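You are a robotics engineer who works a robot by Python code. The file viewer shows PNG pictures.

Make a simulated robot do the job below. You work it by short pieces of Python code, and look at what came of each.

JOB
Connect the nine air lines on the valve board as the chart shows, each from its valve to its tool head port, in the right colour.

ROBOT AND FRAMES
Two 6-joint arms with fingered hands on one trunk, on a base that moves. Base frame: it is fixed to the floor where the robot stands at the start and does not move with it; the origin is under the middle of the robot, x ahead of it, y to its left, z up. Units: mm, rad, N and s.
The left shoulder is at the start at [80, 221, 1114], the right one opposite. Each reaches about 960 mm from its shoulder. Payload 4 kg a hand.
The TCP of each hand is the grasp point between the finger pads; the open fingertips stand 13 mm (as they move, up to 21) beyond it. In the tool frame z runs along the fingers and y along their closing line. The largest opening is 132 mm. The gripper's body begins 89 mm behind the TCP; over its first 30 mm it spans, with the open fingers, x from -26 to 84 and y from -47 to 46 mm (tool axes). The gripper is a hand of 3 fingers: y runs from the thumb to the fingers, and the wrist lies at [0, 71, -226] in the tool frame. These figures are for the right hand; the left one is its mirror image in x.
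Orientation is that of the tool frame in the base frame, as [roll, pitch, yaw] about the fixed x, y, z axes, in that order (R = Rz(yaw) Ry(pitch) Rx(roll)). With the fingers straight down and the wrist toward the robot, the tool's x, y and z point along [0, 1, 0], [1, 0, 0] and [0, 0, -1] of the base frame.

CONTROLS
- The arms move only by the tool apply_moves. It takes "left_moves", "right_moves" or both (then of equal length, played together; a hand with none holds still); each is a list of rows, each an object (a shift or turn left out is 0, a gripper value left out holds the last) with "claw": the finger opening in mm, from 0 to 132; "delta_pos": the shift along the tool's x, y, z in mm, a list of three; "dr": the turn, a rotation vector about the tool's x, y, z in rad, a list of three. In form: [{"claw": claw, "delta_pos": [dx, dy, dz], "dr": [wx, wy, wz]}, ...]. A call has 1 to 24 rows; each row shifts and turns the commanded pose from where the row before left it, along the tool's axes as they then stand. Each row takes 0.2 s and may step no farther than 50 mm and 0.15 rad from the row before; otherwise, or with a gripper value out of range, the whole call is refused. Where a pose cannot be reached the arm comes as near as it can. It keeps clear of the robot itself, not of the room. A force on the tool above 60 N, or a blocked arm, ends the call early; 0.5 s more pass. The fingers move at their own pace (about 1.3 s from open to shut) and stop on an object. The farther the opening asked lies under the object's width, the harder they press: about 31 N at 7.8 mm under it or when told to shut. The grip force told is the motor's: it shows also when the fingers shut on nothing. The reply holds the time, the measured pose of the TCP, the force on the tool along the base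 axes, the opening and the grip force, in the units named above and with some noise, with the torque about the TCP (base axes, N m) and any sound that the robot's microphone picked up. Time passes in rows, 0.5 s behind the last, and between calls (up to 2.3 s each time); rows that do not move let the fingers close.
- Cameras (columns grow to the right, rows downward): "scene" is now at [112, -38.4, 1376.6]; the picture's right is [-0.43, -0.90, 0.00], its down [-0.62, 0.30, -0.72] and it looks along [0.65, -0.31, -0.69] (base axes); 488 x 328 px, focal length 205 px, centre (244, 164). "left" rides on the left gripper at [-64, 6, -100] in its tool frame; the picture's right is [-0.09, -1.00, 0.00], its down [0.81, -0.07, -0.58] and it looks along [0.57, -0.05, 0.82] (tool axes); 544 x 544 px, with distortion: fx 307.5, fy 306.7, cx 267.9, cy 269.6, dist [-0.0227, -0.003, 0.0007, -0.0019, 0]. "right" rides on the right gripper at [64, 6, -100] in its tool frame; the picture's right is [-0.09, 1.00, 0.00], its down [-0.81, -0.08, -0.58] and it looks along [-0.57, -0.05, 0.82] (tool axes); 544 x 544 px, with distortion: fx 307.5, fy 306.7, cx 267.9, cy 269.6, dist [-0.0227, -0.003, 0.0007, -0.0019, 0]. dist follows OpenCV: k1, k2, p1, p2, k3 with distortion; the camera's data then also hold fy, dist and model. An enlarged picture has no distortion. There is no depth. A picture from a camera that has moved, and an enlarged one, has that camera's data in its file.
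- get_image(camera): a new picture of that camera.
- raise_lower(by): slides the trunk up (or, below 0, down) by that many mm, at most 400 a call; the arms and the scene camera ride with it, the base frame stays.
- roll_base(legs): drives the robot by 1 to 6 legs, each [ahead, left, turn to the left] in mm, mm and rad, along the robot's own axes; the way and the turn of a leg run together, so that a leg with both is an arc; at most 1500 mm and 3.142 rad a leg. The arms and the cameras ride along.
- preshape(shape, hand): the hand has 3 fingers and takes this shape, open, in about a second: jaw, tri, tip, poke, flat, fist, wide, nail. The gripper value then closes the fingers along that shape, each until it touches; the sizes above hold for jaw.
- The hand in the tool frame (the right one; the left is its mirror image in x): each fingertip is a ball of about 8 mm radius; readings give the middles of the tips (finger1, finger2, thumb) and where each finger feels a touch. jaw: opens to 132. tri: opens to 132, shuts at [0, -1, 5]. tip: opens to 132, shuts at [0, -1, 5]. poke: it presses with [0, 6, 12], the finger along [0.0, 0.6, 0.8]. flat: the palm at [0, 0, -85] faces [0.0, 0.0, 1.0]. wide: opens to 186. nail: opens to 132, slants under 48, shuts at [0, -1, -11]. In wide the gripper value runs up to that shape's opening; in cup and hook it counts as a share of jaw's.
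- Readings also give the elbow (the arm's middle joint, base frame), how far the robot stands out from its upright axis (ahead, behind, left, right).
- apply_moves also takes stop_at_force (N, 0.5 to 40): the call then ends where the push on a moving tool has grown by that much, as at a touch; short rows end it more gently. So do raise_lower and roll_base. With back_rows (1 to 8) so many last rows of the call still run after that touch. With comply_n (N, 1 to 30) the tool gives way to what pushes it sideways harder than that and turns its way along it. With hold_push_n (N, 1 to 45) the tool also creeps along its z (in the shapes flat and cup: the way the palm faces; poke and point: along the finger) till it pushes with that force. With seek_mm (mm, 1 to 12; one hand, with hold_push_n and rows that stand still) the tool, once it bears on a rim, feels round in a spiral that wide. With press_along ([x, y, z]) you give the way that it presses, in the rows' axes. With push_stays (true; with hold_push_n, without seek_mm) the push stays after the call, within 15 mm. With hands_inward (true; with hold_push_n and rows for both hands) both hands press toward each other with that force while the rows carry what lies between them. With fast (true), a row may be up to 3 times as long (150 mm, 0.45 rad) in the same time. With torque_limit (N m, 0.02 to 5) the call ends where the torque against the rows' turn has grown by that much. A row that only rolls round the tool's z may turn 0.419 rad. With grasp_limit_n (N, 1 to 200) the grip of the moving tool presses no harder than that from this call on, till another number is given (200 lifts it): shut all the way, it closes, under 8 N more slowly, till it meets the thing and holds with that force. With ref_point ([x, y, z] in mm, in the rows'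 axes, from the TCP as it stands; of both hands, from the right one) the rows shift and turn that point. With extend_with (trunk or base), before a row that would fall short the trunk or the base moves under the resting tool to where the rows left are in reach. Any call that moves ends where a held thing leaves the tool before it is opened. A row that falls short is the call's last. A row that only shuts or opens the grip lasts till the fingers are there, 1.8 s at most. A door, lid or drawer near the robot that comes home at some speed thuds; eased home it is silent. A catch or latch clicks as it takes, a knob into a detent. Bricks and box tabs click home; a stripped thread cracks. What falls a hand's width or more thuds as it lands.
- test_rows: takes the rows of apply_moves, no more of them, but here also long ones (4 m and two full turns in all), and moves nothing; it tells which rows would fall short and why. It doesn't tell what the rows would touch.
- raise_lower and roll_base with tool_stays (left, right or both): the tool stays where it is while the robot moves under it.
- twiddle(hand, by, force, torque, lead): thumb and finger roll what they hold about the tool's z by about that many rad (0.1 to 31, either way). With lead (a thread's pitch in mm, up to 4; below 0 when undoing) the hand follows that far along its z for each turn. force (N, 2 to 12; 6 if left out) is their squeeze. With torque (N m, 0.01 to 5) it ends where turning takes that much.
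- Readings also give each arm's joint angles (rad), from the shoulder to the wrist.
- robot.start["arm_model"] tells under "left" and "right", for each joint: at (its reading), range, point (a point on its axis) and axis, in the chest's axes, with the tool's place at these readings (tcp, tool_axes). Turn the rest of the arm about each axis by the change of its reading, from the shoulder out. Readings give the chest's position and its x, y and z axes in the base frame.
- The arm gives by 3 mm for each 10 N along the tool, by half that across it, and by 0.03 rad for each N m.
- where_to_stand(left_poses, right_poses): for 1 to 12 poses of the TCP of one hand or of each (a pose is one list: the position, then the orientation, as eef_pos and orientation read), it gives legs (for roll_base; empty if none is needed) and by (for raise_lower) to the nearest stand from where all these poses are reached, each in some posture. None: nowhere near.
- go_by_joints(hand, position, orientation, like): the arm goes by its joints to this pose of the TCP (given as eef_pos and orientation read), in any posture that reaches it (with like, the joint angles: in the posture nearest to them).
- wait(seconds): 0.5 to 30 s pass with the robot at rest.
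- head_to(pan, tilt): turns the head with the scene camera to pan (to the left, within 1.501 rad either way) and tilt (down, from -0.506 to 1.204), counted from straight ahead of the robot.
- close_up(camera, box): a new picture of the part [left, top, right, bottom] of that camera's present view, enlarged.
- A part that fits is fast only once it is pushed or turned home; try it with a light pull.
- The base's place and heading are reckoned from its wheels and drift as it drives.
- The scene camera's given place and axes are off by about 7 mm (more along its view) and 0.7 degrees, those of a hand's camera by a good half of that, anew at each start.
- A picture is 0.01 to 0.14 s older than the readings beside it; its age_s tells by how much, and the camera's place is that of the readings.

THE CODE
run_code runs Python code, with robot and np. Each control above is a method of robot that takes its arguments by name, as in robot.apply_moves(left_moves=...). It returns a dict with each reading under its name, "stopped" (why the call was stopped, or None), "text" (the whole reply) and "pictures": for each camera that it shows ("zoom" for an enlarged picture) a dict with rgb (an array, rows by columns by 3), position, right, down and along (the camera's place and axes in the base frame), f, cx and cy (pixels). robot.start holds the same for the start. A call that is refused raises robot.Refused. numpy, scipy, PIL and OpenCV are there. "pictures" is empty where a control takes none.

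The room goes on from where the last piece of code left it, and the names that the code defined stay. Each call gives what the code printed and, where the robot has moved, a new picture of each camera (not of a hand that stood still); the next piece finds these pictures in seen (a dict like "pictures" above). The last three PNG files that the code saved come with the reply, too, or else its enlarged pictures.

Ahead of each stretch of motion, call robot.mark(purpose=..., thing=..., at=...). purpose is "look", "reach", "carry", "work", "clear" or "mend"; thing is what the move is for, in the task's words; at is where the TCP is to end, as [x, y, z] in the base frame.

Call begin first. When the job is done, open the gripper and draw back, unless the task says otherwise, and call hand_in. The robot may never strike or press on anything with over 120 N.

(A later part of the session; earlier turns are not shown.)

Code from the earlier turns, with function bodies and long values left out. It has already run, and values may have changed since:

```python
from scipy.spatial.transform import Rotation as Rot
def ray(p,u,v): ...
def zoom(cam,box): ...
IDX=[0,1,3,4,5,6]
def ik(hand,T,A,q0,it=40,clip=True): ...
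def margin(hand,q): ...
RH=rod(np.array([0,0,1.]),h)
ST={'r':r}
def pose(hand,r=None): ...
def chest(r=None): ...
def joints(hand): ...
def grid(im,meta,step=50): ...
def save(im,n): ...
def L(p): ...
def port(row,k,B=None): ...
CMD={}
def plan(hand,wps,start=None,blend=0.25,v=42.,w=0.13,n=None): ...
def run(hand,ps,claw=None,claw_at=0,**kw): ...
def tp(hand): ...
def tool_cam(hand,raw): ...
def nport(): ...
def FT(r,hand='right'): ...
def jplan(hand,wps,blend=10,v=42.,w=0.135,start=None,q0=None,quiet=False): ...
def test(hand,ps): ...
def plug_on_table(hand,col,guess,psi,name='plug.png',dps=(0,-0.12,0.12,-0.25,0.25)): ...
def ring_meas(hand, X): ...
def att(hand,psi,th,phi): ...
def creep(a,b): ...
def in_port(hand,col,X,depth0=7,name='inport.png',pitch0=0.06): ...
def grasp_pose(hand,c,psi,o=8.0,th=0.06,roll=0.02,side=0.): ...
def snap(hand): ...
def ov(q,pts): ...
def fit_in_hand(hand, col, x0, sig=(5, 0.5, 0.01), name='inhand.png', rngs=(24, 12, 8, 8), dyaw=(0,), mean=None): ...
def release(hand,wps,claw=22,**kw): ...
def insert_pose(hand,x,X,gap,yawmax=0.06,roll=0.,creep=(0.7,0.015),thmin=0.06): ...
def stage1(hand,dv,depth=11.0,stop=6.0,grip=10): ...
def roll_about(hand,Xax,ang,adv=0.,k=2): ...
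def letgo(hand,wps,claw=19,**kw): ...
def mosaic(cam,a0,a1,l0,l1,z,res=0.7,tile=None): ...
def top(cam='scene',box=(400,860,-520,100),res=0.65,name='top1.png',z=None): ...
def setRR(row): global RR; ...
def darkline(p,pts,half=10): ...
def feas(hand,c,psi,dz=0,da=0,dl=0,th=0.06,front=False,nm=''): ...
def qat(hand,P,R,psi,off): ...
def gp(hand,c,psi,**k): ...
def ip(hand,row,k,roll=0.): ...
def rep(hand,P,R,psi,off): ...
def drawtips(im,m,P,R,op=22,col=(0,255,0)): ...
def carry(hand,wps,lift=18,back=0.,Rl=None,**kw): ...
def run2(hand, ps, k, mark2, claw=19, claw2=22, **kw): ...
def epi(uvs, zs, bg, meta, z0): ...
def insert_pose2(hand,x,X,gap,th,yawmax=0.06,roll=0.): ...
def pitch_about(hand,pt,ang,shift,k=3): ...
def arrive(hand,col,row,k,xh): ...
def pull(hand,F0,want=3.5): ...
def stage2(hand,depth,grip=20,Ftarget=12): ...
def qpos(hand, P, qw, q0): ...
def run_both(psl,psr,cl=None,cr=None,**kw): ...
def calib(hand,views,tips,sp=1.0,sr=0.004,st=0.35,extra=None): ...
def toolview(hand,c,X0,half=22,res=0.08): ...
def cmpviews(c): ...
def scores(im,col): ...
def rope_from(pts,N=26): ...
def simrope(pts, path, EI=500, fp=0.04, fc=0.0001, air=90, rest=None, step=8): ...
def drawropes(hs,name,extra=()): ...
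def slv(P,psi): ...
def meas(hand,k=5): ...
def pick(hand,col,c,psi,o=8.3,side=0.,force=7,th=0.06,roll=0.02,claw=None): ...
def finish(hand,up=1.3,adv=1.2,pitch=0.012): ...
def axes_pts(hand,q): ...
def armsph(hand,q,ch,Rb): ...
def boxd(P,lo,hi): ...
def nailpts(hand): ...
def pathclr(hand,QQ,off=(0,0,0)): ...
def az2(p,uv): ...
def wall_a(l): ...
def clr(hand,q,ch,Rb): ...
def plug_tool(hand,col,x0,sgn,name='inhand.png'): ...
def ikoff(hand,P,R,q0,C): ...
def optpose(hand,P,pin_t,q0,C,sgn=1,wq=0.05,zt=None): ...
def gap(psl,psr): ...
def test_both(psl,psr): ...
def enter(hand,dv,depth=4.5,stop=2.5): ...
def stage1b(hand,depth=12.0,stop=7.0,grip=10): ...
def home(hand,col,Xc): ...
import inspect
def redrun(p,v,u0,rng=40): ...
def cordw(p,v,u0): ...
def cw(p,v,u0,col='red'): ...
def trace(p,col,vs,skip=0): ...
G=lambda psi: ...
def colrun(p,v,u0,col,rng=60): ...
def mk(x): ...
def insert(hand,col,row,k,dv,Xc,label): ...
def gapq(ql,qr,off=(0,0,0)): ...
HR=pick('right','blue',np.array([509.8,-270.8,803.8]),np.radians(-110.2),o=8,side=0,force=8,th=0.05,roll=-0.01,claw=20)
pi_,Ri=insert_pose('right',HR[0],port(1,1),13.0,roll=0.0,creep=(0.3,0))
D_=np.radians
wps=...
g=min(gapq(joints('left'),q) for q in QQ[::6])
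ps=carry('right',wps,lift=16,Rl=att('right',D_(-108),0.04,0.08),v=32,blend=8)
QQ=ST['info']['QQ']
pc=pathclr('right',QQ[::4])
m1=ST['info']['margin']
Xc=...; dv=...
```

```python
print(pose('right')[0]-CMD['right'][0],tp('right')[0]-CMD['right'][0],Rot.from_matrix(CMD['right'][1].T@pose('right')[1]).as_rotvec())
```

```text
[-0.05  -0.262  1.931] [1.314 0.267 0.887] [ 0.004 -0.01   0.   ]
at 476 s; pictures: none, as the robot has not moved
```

```python
ok=insert('right','blue',1,1,dv+[0,0,0.6],Xc,'blue line from valve 3 into CLAMP');print(ok)
```

```text
enter: None F (array([-1.484, -0.63 , -0.8  ]), array([-0.004, -0.022,  0.03 ])) grip 8.4 [[12.1, 5.6, -10.2], [-11.6, 5.3, -10.7], [0.1, -5.7, -10.2]] depth 4.5
in: None F (array([-6.705, -1.282,  0.6  ]), array([ 0.038, -0.062, -0.01 ])) grip 8.3 9.9 [[10.6, 4.6, -9.5], [-10.8, 5.9, -9.7], [-0.3, -6.2, -10.4]] depth by arm 10.4
ring (array([789.9,  39.2, 948.7]), 0.75) depth 8.0 yaw,pitch [-2.   1.7] [ 0.1 -0.3] inl 34 39
home: ['heard: snap'] None F (array([-11.23 ,  -0.542,   1.02 ]), array([ 0.018, -0.099,  0.03 ])) grip 7.6 20.6 [[10.0, 6.2, -9.3], [-10.5, 7.1, -8.6], [0.1, -5.0, -12.1]] [769.846  39.167 939.957]
pull [ 2.005 -1.312  2.53 ] grip 14.0 7.6 cmd [765.391  38.736 938.563] meas [767.761  39.881 940.3  ] None None
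True
at 483 s; pictures: scene, right, inport.png, snap.png
```

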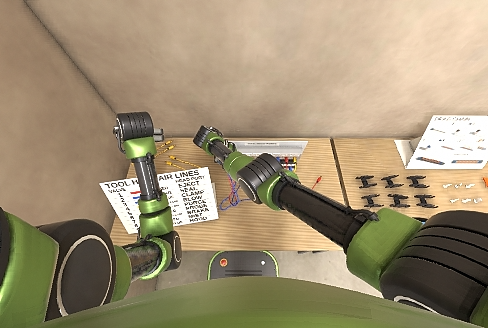

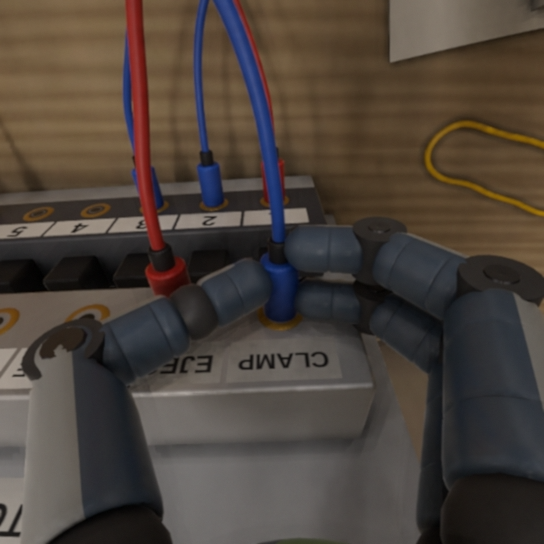

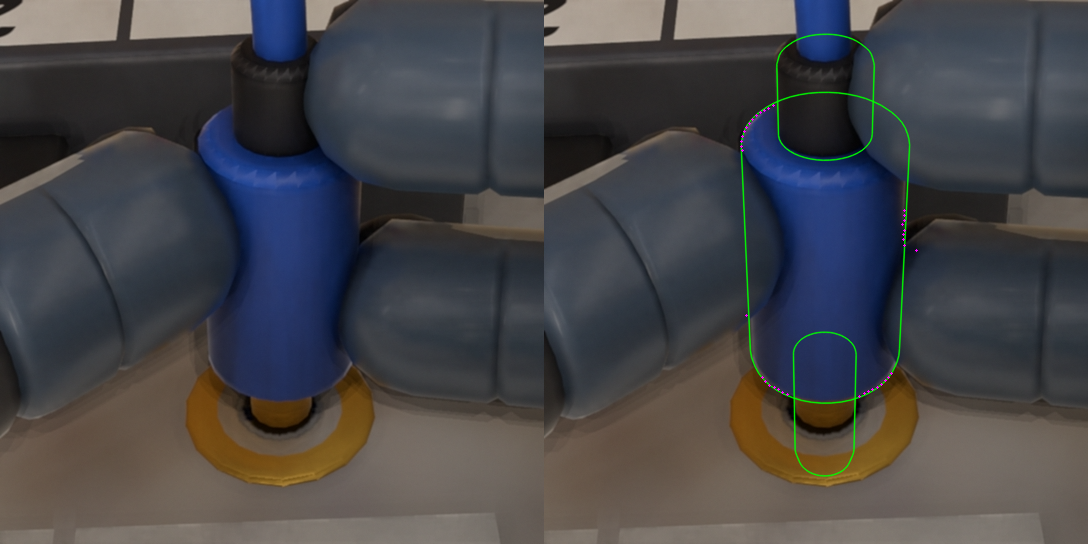

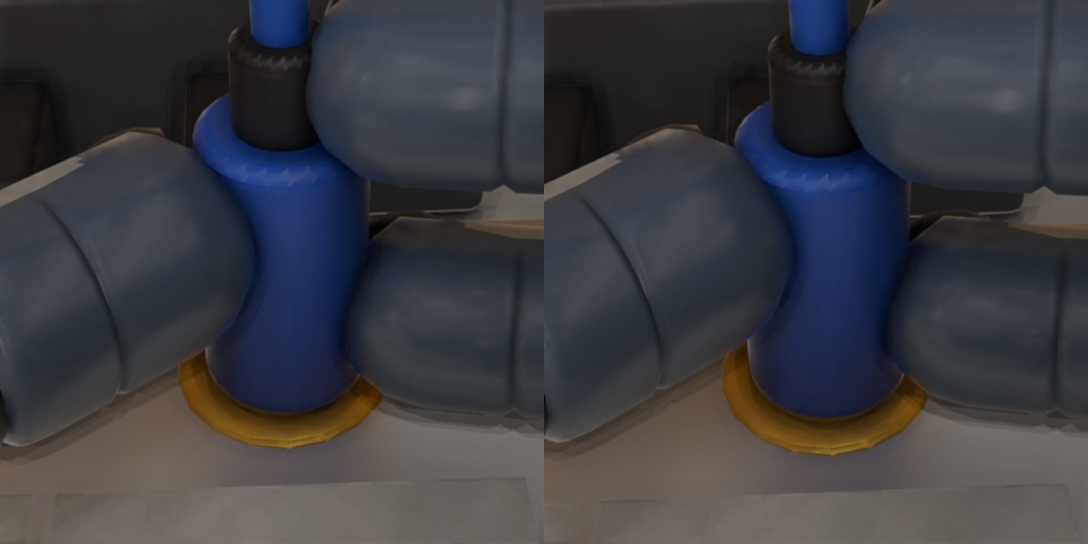

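```python
raw=robot.get_image(camera='right')['pictures']['right'];tc=tool_cam('right',raw)[0]
za=tool_cam('right',zoom('right',[270,195,450,375]))[0];zb=tool_cam('right',zoom('right',[110,220,290,400]))[0]
save(np.concatenate([zb['rgb'],za['rgb']],1),'r.png');print(tc['position'],ST['r']['right_fingertips'],ST['r'].get('right_touch'))
```

```text
[ 64.093   2.593 -97.886] [[12.2, 11.4, -11.0], [-11.8, 11.7, -10.5], [-0.2, -10.8, -13.8]] [[11.9, 5.4, -9.4], [-11.0, 6.5, -9.5], [-0.7, -6.2, -10.6]]
at 483 s; pictures: r.png
```

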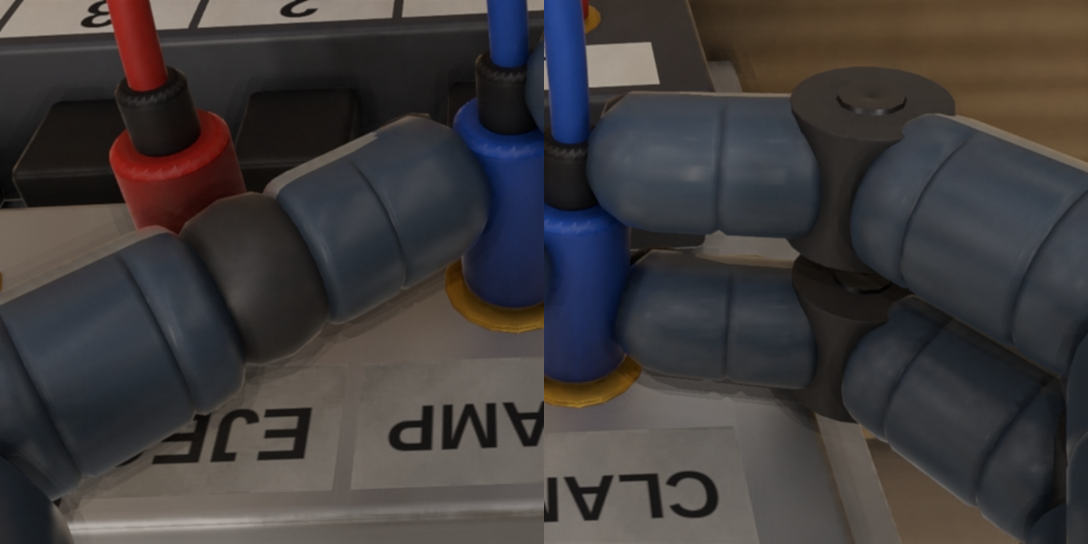

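```python
def onx(p,u,v,x):
    o,d=ray(p,u,v);return o+d*(x-o[0])/d[0]
for x in(20,21.5):
    print('rear disc',onx(za,872-544,103,x).round(1),'radius',np.linalg.norm(onx(za,955-544,108,x)-onx(za,790-544,100,x))/2)
for x in(-4,-2.5):print('front disc',onx(za,862-544,280,x).round(1))
print('thumb ball',onx(zb,253,278,0).round(1),np.linalg.norm(onx(zb,253,278,0)-zb['position'])*84/zb['f'])
print('thumb mid',onx(zb,90,360,0).round(1),np.linalg.norm(onx(zb,90,360,0)-zb['position'])*103/zb['f'])
print('finger mid',onx(za,960-544,230,12).round(1),np.linalg.norm(onx(za,960-544,230,12)-za['position'])*88/za['f'])
print('finger distal',onx(za,720-544,165,12).round(1),np.linalg.norm(onx(za,720-544,165,12)-za['position'])*68/za['f'])
T,A=pose('right');print('neighbour',A.T@(port(1,2)+[-20,0,0]-T),'own',A.T@(port(1,1)+[-20,0,0]-T))
```

```text
rear disc [ 20.   31.7 -17.2] radius 7.642469708510153
rear disc [ 21.5  30.7 -20. ] radius 7.382481065617615
front disc [ -4.   33.9 -15.2]
front disc [ -2.5  33.2 -17. ]
thumb ball [  0.  -26.9 -25.6] 9.222496692281265
thumb mid [  0.  -41.  -35.8] 11.114120330770028
finger mid [ 12.   37.3 -28.4] 8.99850482897741
finger distal [ 12.   17.6 -13.6] 7.450134490206729
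neighbour [ -0.863 -39.654  -7.374] own [-2.351  0.318 -7.332]
at 483 s; pictures: none, as the robot has not moved
```

```python
T,A=CMD['right']
ps=letgo('right',[(np.array([748,20,985.]),A),(np.array([700,-55,985.]),att('right',D_(-20),0.06,0.08)),(np.array([648,-135,915.]),att('right',D_(-66),0.05,0.1))],v=40,blend=10)
QQ=ST['info']['QQ'];pc=pathclr('right',QQ[::4]);print(pc);m1=ST['info']['margin']
robot.mark(purpose='clear',thing='blue plug at CLAMP',at=L(ps[4][0]))
if pc['chart']>18 and m1>0.07 and test('right',ps):
    r=run2('right',ps,4,dict(purpose='reach',thing='free blue plug of the line from valve 2',at=L([635,-147,798])),claw=19,claw2=21);print(r['stopped'])
    top('scene',(420,900,-420,160),0.55,'top1.png',z=804)
```

```text
rows 13 margin -0.1 err 0.0 arm {'wall': 167, 'board': 8, 'chart': 44, 'table': 203} hand {'table': 100, 'wall': 224, 'chart': 47, 'board': 10} end q [-0.37  0.71  0.27 -0.08 -2.11 -0.05]
{'board': 8, 'wall': 154, 'chart': 41}
at 483 s; pictures: none, as the robot has not moved
```

```python
for P,psi,th,phi in[((700,-55,985),-20,0.06,0.08),((700,-55,985),-20,0.06,0.25),((648,-135,915),-66,0.05,0.1),((648,-135,915),-66,0.05,0.3),((640,-140,890),-80,0.05,0.2),((635,-147,830),-86,0.05,0.0),((635,-147,798),-86,0.05,0.0)]:
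    q,e,ch,Rb=qat('right',P,att('right',D_(psi),th,phi),D_(psi),np.zeros(3));print(P,psi,th,phi,q[IDX].round(2),round(margin('right',q),2),round(e,4),{k:round(v) for k,v in clr('right',q,ch,Rb).items()})
print(joints('right')[IDX],chest()[0])
```

```text
(700, -55, 985) -20 0.06 0.08 [-0.56  0.3   1.35 -0.47 -2.09 -0.79] -0.08 0.0 {'board': 64, 'wall': 250, 'chart': 93}
(700, -55, 985) -20 0.06 0.25 [-0.5   0.22  1.49 -0.36 -2.   -0.79] 0.01 0.0 {'board': 68, 'wall': 264, 'chart': 100}
(648, -135, 915) -66 0.05 0.1 [-0.37  0.14  1.37 -0.08 -2.11 -0.05] -0.1 0.0 {'board': 75, 'wall': 270, 'chart': 152}
(648, -135, 915) -66 0.05 0.3 [-0.36  0.01  1.54 -0.06 -1.95 -0.04] 0.06 0.0 {'board': 85, 'wall': 309, 'chart': 162}
(640, -140, 890) -80 0.05 0.2 [-0.35  0.07  1.4   0.05 -1.96  0.2 ] 0.05 0.0 {'board': 86, 'wall': 296, 'chart': 152}
(635, -147, 830) -86 0.05 0.0 [-0.3   0.26  0.92  0.12 -1.88  0.24] 0.13 0.0 {'board': 57, 'wall': 255, 'chart': 154}
(635, -147, 798) -86 0.05 0.0 [-0.3   0.35  0.69  0.11 -1.73  0.23] 0.28 0.0 {'board': 41, 'wall': 256, 'chart': 152}
[-0.675  0.777  0.412 -0.586 -1.595 -0.805] [ 208.984  -39.557 1570.5  ]
at 483 s; pictures: none, as the robot has not moved
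```

```python
T,A=CMD['right']
ps=letgo('right',[(np.array([750,18,985.]),att('right',D_(-3),0.08,0.1)),(np.array([706,-55,985.]),att('right',D_(-22),0.08,0.4)),(np.array([650,-128,900.]),att('right',D_(-66),0.05,0.36))],v=40,blend=10)
QQ=ST['info']['QQ'];pc=pathclr('right',QQ[::4]);print(pc);m1=ST['info']['margin']
robot.mark(purpose='clear',thing='blue plug at CLAMP',at=L(ps[4][0]))
if pc['chart']>18 and m1>0.07 and test('right',ps):
    r=run2('right',ps,4,dict(purpose='reach',thing='free blue plug of the line from valve 2',at=L([635,-147,798])),claw=19,claw2=21);print(r['stopped'])
    top('scene',(420,900,-420,160),0.55,'top1.png',z=804)
```

```text
rows 13 margin -0.11 err 0.1 arm {'wall': 140, 'board': 10, 'chart': 44, 'table': 196} hand {'table': 82, 'wall': 211, 'chart': 47, 'board': 10} end q [-0.38  0.86 -0.05 -0.05 -1.84 -0.02]
{'board': 8, 'wall': 127, 'chart': 43}
at 483 s; pictures: none, as the robot has not moved
```

```python
def QW(hand,P,psi,th,phi,off=(0,0,0)):
    q,e,_,_=qat(hand,P,att(hand,D_(psi),th,phi),D_(psi),np.array(off,float))
    if e>2e-3:print('IK err',P,e)
    return q
ps=letgo('right',[QW('right',(750,18,985),-3,0.08,0.1),QW('right',(706,-55,985),-22,0.08,0.4),QW('right',(650,-128,900),-66,0.05,0.36)],v=40,blend=10)
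QQ=ST['info']['QQ'];pc=pathclr('right',QQ[::4]);print(pc,[p[0].round().tolist() for p in ps[3:]]);m1=ST['info']['margin']
robot.mark(purpose='clear',thing='blue plug at CLAMP',at=L(ps[4][0]))
if pc['chart']>18 and m1>0.06 and test('right',ps):
    r=run2('right',ps,4,dict(purpose='reach',thing='free blue plug of the line from valve 2',at=L([635,-147,798])),claw=19,claw2=21);print(r['stopped'])
    top('scene',(420,900,-420,160),0.55,'top1.png',z=804)
```

```text
rows 13 margin -0.11 err 0.1 arm {'wall': 140, 'board': 10, 'chart': 44, 'table': 196} hand {'table': 82, 'wall': 211, 'chart': 47, 'board': 10} end q [-0.38  0.86 -0.05 -0.05 -1.84 -0.02]
{'board': 8, 'wall': 127, 'chart': 43} [[765.0, 39.0, 947.0], [762.0, 38.0, 961.0], [755.0, 28.0, 975.0], [747.0, 13.0, 984.0], [736.0, -5.0, 985.0], [724.0, -24.0, 985.0], [713.0, -44.0, 984.0], [701.0, -61.0, 977.0], [691.0, -74.0, 962.0], [681.0, -87.0, 947.0], [671.0, -100.0, 933.0], [662.0, -113.0, 918.0], [654.0, -123.0, 906.0], [650.0, -128.0, 900.0]]
at 483 s; pictures: none, as the robot has not moved
```

```python
def along(hand,ps,q0=None,off=(0,0,0),quiet=False):
    ch,Rb=chest();ch=ch+np.array(off,float);q=joints(hand) if q0 is None else q0.copy();QQ=[];we=0
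    for (P0,R0),(P1,R1) in zip(ps[:-1],ps[1:]):
        rv=Rot.from_matrix(R0.T@R1).as_rotvec()
        for u in(0.5,1.0):
            q,e=ik(hand,Rb.T@(P0+(P1-P0)*u-ch),Rb.T@R0@Rot.from_rotvec(rv*u).as_matrix(),q,clip=False);QQ.append(q.copy());we=max(we,e)
    QQ=np.array(QQ);pc=pathclr(hand,QQ,off);m=min(margin(hand,q) for q in QQ)
    ST['info']=dict(QQ=QQ,q=QQ[-1],margin=m,err=we,pc=pc)
    if not quiet:print('rows',len(ps)-1,'margin',round(m,2),'err',round(we,4),pc,'maxstep',np.abs(np.diff(QQ,axis=0)).max().round(2),'end',QQ[-1][IDX].round(2))
    return m,pc
def letgo2(hand,wps,**kw):
    T,A=CMD[hand];T=T+nport()*1.0
    p1=[CMD[hand],(T+[0,0,0.3],A),(T+[0,0,2.5],A),(T+[-1,0,8],A)]
    return p1+plan(hand,[(T+[-5,0,26],A)]+wps,start=p1[-1],**kw)[1:]
W=lambda hand,P,psi,th,phi:(np.array(P,float),att(hand,D_(psi),th,phi))
ps=letgo2('right',[W('right',(750,18,987),-3,0.08,0.1),W('right',(706,-55,987),-22,0.08,0.4),W('right',(650,-128,900),-66,0.05,0.36)],v=36,blend=0.2)
m1,pc=along('right',ps);print([p[0].round().tolist() for p in ps[3:]])
if pc['chart']>18 and m1>0.06 and test('right',ps):
    r=run2('right',ps,4,dict(purpose='reach',thing='free blue plug of the line from valve 2',at=L([635,-147,798])),claw=19,claw2=21);print(r['stopped'])
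    top('scene',(420,900,-420,160),0.55,'top1.png',z=804)
```

```text
rows 16 margin 0.09 err 0.0001 {'board': 7, 'wall': 201, 'chart': 43} maxstep 0.15 end [-0.38 -0.01  1.52 -0.05 -1.84 -0.02]
[[765.0, 39.0, 947.0], [762.0, 36.0, 959.0], [753.0, 24.0, 979.0], [742.0, 5.0, 987.0], [730.0, -15.0, 987.0], [718.0, -35.0, 987.0], [706.0, -54.0, 984.0], [697.0, -67.0, 972.0], [688.0, -79.0, 958.0], [679.0, -91.0, 945.0], [670.0, -102.0, 931.0], [661.0, -114.0, 917.0], [654.0, -123.0, 906.0], [650.0, -128.0, 900.0]]
every row is in reach
None
at 488 s; pictures: scene, right, top1.png
```

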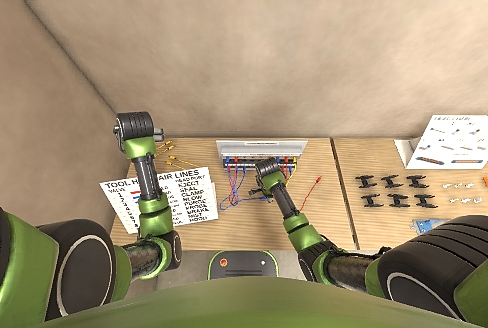

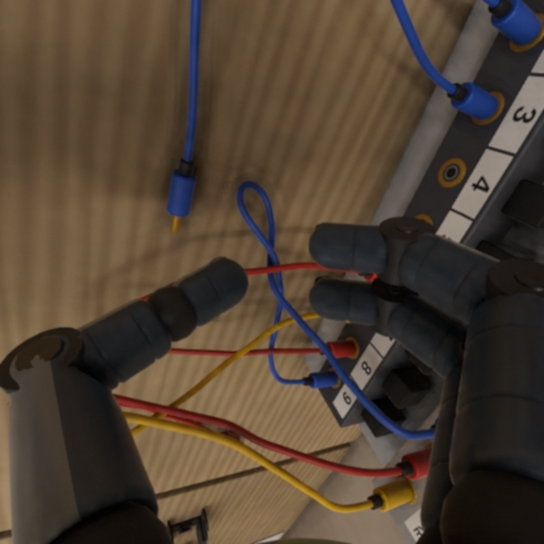

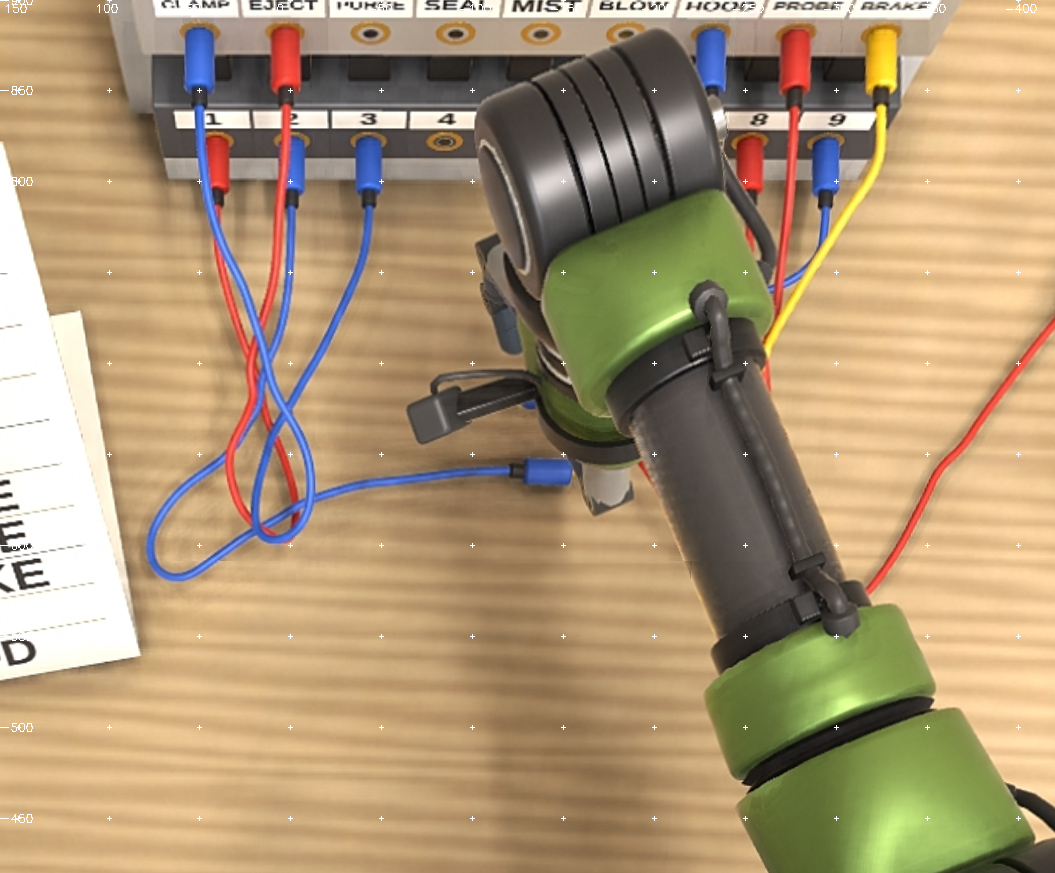

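```python
hand='right'
cA,psiA=plug_on_table('right','blue',(640,-141),D_(-92))
pg,Rg=grasp_pose('right',cA,psiA,o=8,th=0.05,roll=-0.01)
ps=plan('right',[(pg+[2,2,62],att('right',psiA+0.1,0.05,0.16)),(pg+[0,0,30],Rg)],v=20,w=0.12,blend=0.15)
m1,pc=along('right',ps)
if m1>0.04 and test('right',ps):
    r=run('right',ps,claw=20);cA,psiA=plug_on_table('right','blue',cA,psiA)
```

```text
plug [ 629.899 -139.705] -91.2 inl 92 of 130 1.39
rows 7 margin 0.12 err 0.0 {'board': 55, 'wall': 257, 'chart': 138} maxstep 0.08 end [-0.32  0.28  0.89  0.19 -1.86  0.35]
every row is in reach
plug [ 629.218 -140.837] -88.8 inl 52 of 81 1.13
at 490 s; pictures: scene, right, plug.png
```

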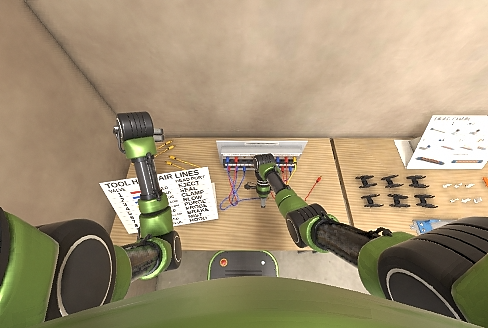

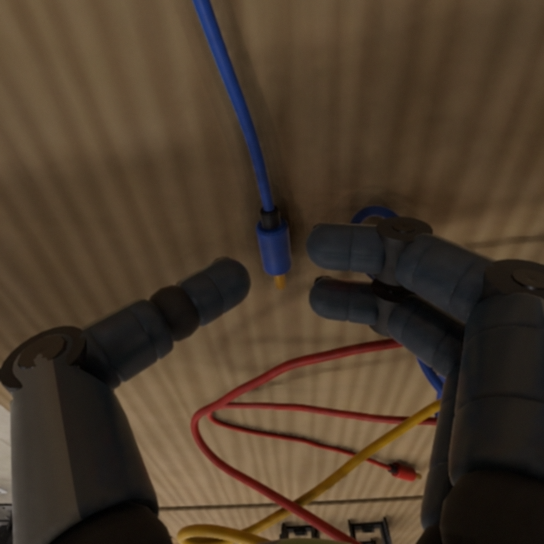

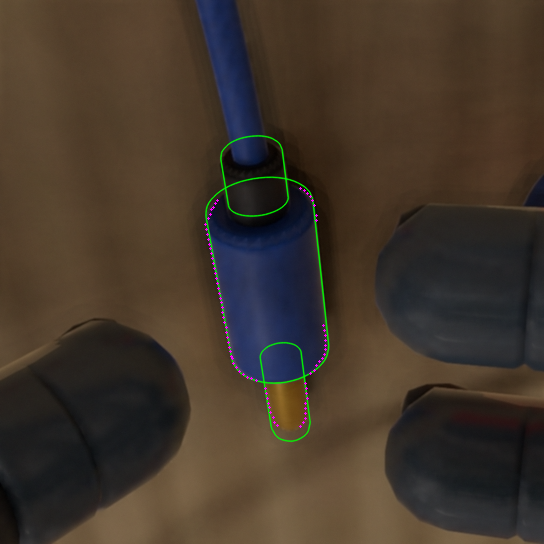

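```python
hand='right'
HR=pick('right','blue',np.array([629.6,-140.2,803.8]),D_(-89.5),o=7.5,side=0,force=7,th=0.02,roll=-0.01,claw=20)
```

```text
in hand [-9.  -1.2 -1. ] yaw 1.1 el 1.2 tip [-37.   -0.7  -0.4] inl 80 of 110 0.39
down 799.0 None [0.409 0.023 0.41 ]
down 797.9 [None, None, [5.1, -17.0, -2.7]] [-0.297 -0.344  2.63 ]
in hand [-10.   -1.2  -4.4] yaw 1.7 el 1.1 tip [-38.   -0.4  -3.9] inl 89 of 126 0.51
shut 8.4 6.7 [[13.0, 10.8, -11.5], [-11.5, 12.4, -10.8], [0.1, -13.8, -12.1]] [[10.3, 5.2, -12.1], [-11.0, 6.0, -11.0], [-0.3, -6.9, -12.2]] 797.7
in hand [-9.1  0.4 -5.6] yaw -2.3 el 1.1 tip [-37.1  -0.7  -5. ] inl 56 of 126 2.83
at 494 s; pictures: scene, right, inhand0.png, inhand.png
```

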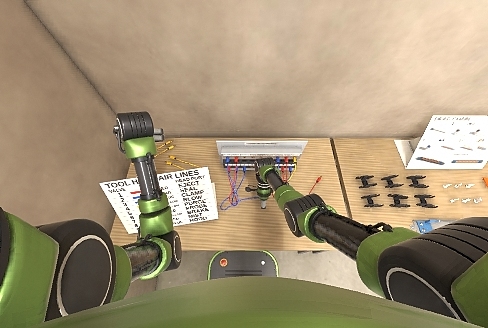

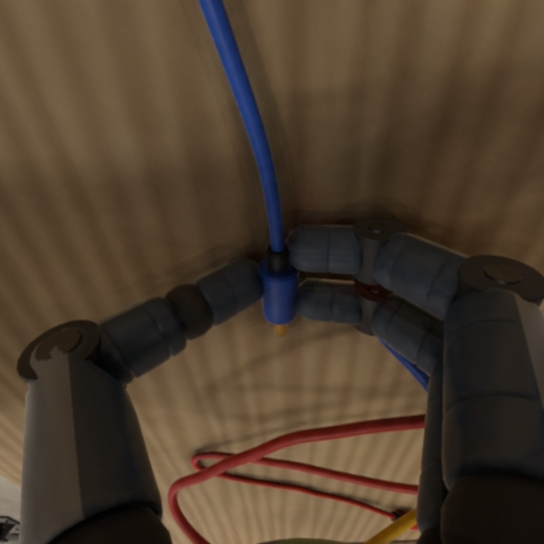

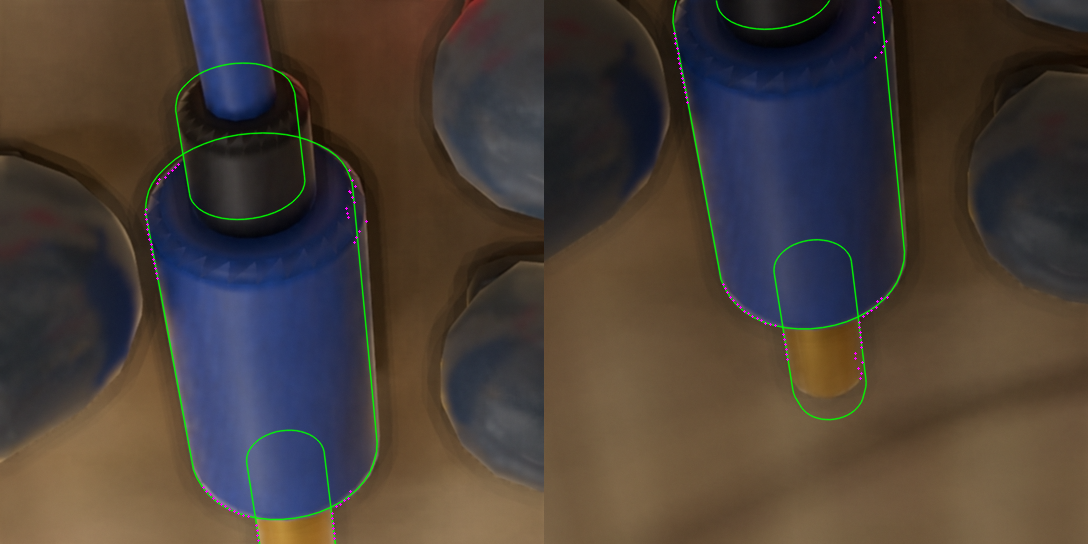

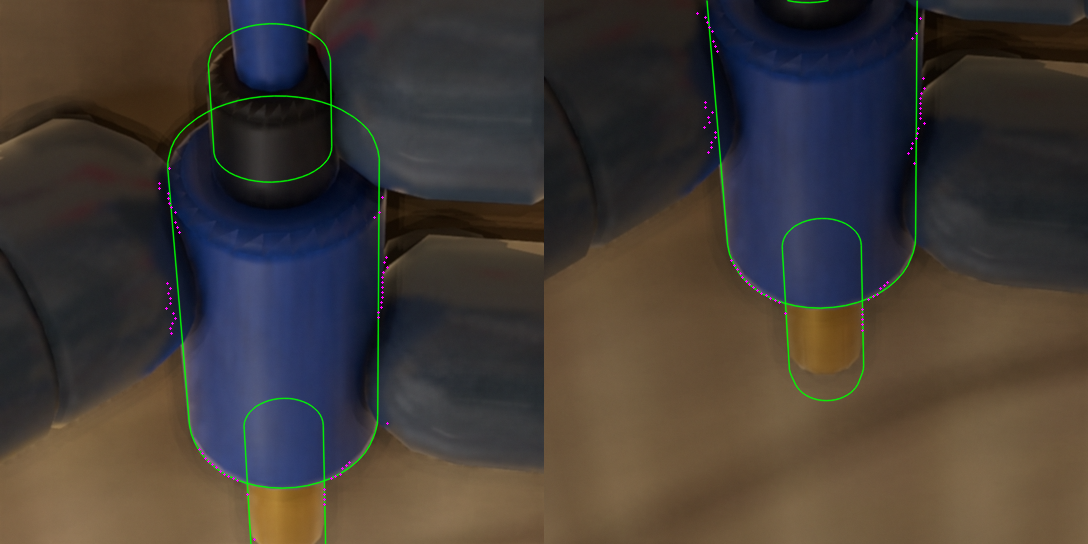

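```python
T,A=CMD['right']
wps=[(T+[-2,0,10],A),W('right',(575,-130,814),-108,0.02,0.08),W('right',(520,-103,814),-135,0.02,0.08),W('right',(492,-72,809),-155,0.02,0.03),W('right',(490,-70,800.5),-156,0.02,0.0)]
ps=plan('right',wps,v=24,w=0.13,blend=0.12);m1,pc=along('right',ps);print([round(margin('right',q),2) for q in ST['info']['QQ'][::3]])
if m1>0.05 and test('right',ps):
    robot.mark(purpose='carry',thing='free blue plug of valve 2, out of the way of the yellow lines',at=L(ps[-1][0]))
    r=run('right',ps);print(r['stopped'],r['right_grip_width'],FT(r,'right')[0])
```

```text
rows 11 margin 0.24 err 0.0 {'board': 47, 'wall': 262, 'chart': 111} maxstep 0.09 end [-0.5  -0.18  1.34  0.75 -1.23  1.37]
[np.float64(0.28), np.float64(0.24), np.float64(0.27), np.float64(0.35), np.float64(0.45), np.float64(0.57), np.float64(0.7), np.float64(0.78)]
every row is in reach
None 8.6 [-0.165 -0.151  0.   ]
at 497 s; pictures: scene, right
```

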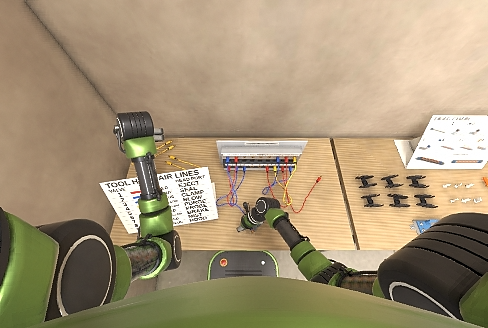

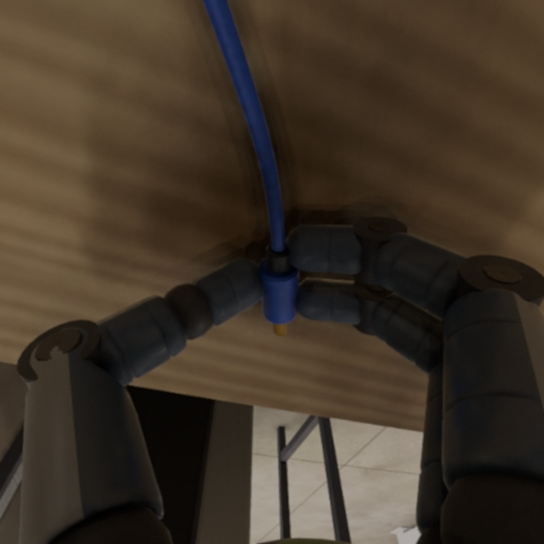

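```python
hand='left'
YP={}
for nm,g,ps_ in[('YB2',(935,375),-60),('YB1',(968,398),-60),('YCfar',(873,357),70),('YCnear',(834,370),70)]:
    try: YP[nm]=plug_on_table('left','yellow',g,D_(ps_),name=nm+'.png')
    except Exception as e:print(nm,e)
M,m=mosaic('left',760,1020,100,600,803,res=0.55);save(grid(M,m),'top1.png')
print(wall_a(375),wall_a(200))
```

```text
plug [931.937 382.028] -57.5 inl 54 of 74 0.96
plug [964.035 403.376] -57.7 inl 54 of 70 0.78
plug [864.828 360.801] 69.9 inl 75 of 83 0.66
plug [828.987 374.336] 69.8 inl 88 of 91 0.46
1010.8629518072289 1012.8132530120482
at 497 s; pictures: YCfar.png, YCnear.png, top1.png
```

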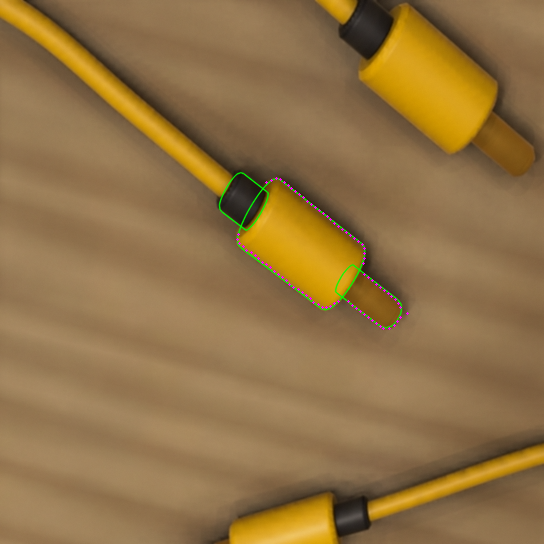

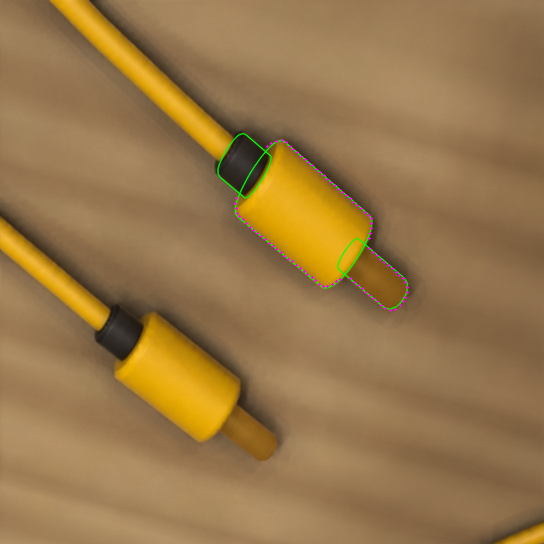

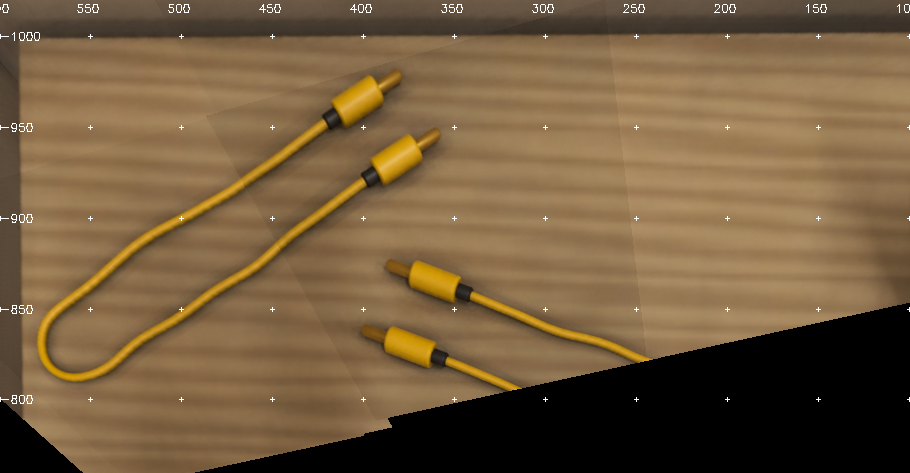

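```python
import time
t0=time.time();ch0,_=chest();print(ch0)
res={}
for nm in('YB2','YCfar','YCnear'):
    c,psi=YP[nm];pg,Rg=grasp_pose('left',c,psi,o=8,th=0.05,roll=-0.01)
    for da in(0,50,95):
        for dl in(0,80):
            row=[]
            for dz in(-200,-150,-100,-50,0):
                q,e,ch,Rb=qat('left',pg,Rg,psi,np.array([da,dl,dz],float))
                if e>2e-3 or margin('left',q)<0.0: row.append('   --     ');continue
                cl=clr('left',q,ch,Rb);row.append('%.2f/%3d/%3d'%(margin('left',q),cl['chart'],cl['wall']))
            print(nm,da,dl,row)
print(time.time()-t0)
```

```text
[ 205.686  -40.39  1570.9  ]
YB2 0 0 ['0.25/-47/ 19', '   --     ', '   --     ', '   --     ', '   --     ']
YB2 0 80 ['0.40/-52/ 19', '0.50/-18/ 19', '   --     ', '   --     ', '   --     ']
YB2 50 0 ['0.18/-55/ 19', '0.22/-40/ 19', '0.32/  9/ 19', '   --     ', '   --     ']
YB2 50 80 ['0.34/-52/ 19', '0.40/-47/ 19', '0.50/-10/ 19', '   --     ', '   --     ']
YB2 95 0 ['0.13/-52/ 19', '0.15/-55/ 19', '0.20/-23/ 19', '0.33/ 31/ 19', '   --     ']
YB2 95 80 ['0.30/-50/ 19', '0.35/-49/ 19', '0.42/-32/ 19', '0.55/ 10/ 19', '   --     ']
YCfar 0 0 ['   --     ', '   --     ', '   --     ', '   --     ', '   --     ']
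YCfar 0 80 ['   --     ', '   --     ', '   --     ', '   --     ', '   --     ']
YCfar 50 0 ['0.03/-27/ 32', '   --     ', '   --     ', '   --     ', '   --     ']
YCfar 50 80 ['   --     ', '0.17/ 23/ 35', '   --     ', '   --     ', '   --     ']
YCfar 95 0 ['   --     ', '0.07/-18/ 31', '0.18/ 69/ 36', '   --     ', '   --     ']
YCfar 95 80 ['   --     ', '   --     ', '0.20/ 29/ 35', '   --     ', '   --     ']
YCnear 0 0 ['0.14/-10/ 68', '   --     ', '   --     ', '   --     ', '   --     ']
YCnear 0 80 ['0.00/-33/ 71', '   --     ', '   --     ', '   --     ', '   --     ']
YCnear 50 0 ['   --     ', '0.12/-17/ 67', '   --     ', '   --     ', '   --     ']
YCnear 50 80 ['   --     ', '0.02/-30/ 71', '0.29/ 31/ 70', '   --     ', '   --     ']
YCnear 95 0 ['   --     ', '0.02/-46/ 65', '0.20/ -1/ 67', '   --     ', '   --     ']
YCnear 95 80 ['   --     ', '   --     ', '0.09/-12/ 71', '0.36/ 48/ 70', '   --     ']
4.658305644989014
at 497 s; pictures: none, as the robot has not moved
```

```python
for P,psi,th,phi in[((540,-500,1000),-120,0.05,0.4),((540,-500,1000),-140,0.05,0.4),((540,-500,1000),-100,0.05,0.6),((520,-480,990),-130,0.05,0.5),((560,-520,1000),-130,-0.2,0.5),((495,-200,900),-150,0.02,0.25),((500,-350,960),-140,0.02,0.4)]:
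    q,e,ch,Rb=qat('right',P,att('right',D_(psi),th,phi),D_(psi),np.zeros(3));pts=axes_pts('right',q)[0]
    print(P,psi,th,phi,q[IDX].round(2),round(margin('right',q),2),round(e,4),'elbow',(Rb@pts[3]+ch).round(),'wrist',(Rb@pts[5]+ch).round())
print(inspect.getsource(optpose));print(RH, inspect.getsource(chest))
```

```text
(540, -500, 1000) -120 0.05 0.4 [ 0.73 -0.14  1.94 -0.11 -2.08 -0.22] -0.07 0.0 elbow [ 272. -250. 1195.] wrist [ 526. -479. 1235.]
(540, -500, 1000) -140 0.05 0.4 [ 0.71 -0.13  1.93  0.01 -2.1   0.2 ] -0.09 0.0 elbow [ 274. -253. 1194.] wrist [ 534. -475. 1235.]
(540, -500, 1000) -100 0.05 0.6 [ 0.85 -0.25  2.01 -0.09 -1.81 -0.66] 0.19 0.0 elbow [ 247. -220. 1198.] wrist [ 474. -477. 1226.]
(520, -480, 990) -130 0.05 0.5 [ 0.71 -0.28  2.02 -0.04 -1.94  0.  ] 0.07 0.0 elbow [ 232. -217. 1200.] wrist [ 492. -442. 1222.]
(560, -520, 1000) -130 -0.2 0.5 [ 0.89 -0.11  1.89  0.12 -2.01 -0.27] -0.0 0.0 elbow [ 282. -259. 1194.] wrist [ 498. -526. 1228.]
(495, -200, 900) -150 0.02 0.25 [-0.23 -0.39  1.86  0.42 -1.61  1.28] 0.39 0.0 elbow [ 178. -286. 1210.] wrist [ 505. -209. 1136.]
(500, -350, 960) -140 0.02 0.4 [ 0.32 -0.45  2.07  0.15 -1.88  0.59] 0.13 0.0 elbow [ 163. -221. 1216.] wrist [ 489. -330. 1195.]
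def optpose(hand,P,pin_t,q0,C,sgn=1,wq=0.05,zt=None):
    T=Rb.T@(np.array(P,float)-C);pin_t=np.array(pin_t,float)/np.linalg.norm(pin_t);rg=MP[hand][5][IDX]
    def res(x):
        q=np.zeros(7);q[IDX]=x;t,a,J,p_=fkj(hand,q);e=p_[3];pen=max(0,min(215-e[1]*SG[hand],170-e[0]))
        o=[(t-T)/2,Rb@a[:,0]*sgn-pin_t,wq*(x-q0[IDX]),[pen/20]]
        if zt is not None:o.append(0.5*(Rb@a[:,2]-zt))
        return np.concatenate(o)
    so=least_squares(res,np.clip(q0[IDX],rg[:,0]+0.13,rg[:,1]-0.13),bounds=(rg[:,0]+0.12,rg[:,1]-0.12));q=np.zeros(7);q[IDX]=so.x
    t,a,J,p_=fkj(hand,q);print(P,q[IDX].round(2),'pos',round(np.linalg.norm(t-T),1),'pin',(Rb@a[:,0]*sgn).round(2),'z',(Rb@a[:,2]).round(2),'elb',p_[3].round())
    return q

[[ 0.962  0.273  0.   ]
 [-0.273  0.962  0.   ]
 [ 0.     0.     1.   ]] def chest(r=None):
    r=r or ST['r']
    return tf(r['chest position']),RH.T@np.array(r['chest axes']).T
at 497 s; pictures: none, as the robot has not moved
```

```python
T,A=CMD['right']
p1=[(T,A),(T+[0,0,0.2],A),(T+[0,0,1.0],A),(T+[0,0,7],A),(T+[0,-2,20],A)]
qs=QW('right',(545,-560,1010),-112,0.05,0.72)
ps=p1+jplan('right',[QW('right',(488,-100,860),-153,0.02,0.15),QW('right',(495,-330,965),-138,0.03,0.48),qs],start=p1[-1],v=46,w=0.14,blend=12)[1:]
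m1,pc=along('right',ps)
if m1>0.06 and test('right',ps):
    robot.mark(purpose='clear',thing='blue plug of valve 2',at=L(ps[-1][0]))
    r=run('right',ps,claw=22);print(r['stopped'])
    top('scene',(400,900,-480,160),0.6,'top1.png',z=804)
```

```text
rows 14 margin 0.23 err 0.1 arm {'wall': 441, 'board': 226, 'chart': 180, 'table': 129} hand {'table': 22, 'wall': 434, 'chart': 127, 'board': 215} end q [ 0.96 -0.19  1.96 -0.02 -1.73 -0.55]
rows 18 margin 0.23 err 0.0001 {'board': 212, 'wall': 435, 'chart': 112} maxstep 0.12 end [ 0.96 -0.19  1.96 -0.02 -1.73 -0.55]
right hand would fall short: row 13, 14, 15, 16, 17, 18 (row 13: the arm would meet the robot's body; short by 30.0 mm and 0.035 rad; another posture of the arm reaches the last pose; with extend_with the robot looks for a place from which the rows are in reach)
at 497 s; pictures: scene
```

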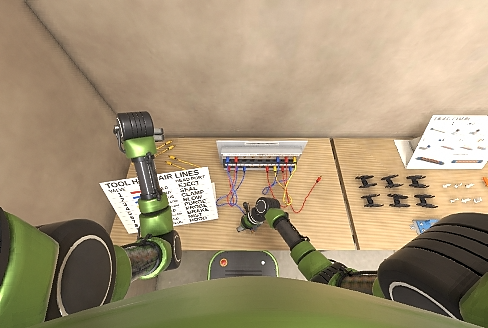

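```python
qs=QW('right',(590,-610,975),-112,0.05,0.68)
ps=p1+jplan('right',[QW('right',(492,-105,858),-153,0.02,0.12),QW('right',(535,-330,940),-138,0.03,0.36),qs],start=p1[-1],v=46,w=0.14,blend=12)[1:]
m1,pc=along('right',ps);print([p[0].round().tolist() for p in ps[4:]])
if m1>0.06 and test('right',ps):
    robot.mark(purpose='clear',thing='blue plug of valve 2',at=L(ps[-1][0]))
    r=run('right',ps,claw=22);print(r['stopped'])
    top('scene',(400,900,-480,160),0.6,'top1.png',z=804)
```

```text
rows 15 margin 0.14 err 0.1 arm {'wall': 437, 'board': 226, 'chart': 180, 'table': 129} hand {'table': 21, 'wall': 388, 'chart': 129, 'board': 203} end q [ 0.93  0.    1.67 -0.04 -1.67 -0.51]
rows 19 margin 0.14 err 0.0001 {'board': 203, 'wall': 394, 'chart': 112} maxstep 0.09 end [ 0.93  0.    1.67 -0.04 -1.67 -0.51]
[[490.0, -72.0, 820.0], [491.0, -84.0, 833.0], [493.0, -109.0, 856.0], [500.0, -148.0, 874.0], [508.0, -188.0, 888.0], [515.0, -228.0, 903.0], [523.0, -268.0, 917.0], [531.0, -308.0, 932.0], [539.0, -349.0, 942.0], [547.0, -391.0, 948.0], [555.0, -433.0, 953.0], [564.0, -475.0, 958.0], [572.0, -517.0, 963.0], [580.0, -560.0, 969.0], [587.0, -593.0, 973.0], [590.0, -610.0, 975.0]]
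every row is in reach
off target [0.631 0.496 4.222] 0.00730416061755992
None
at 503 s; pictures: scene, right, top1.png
```

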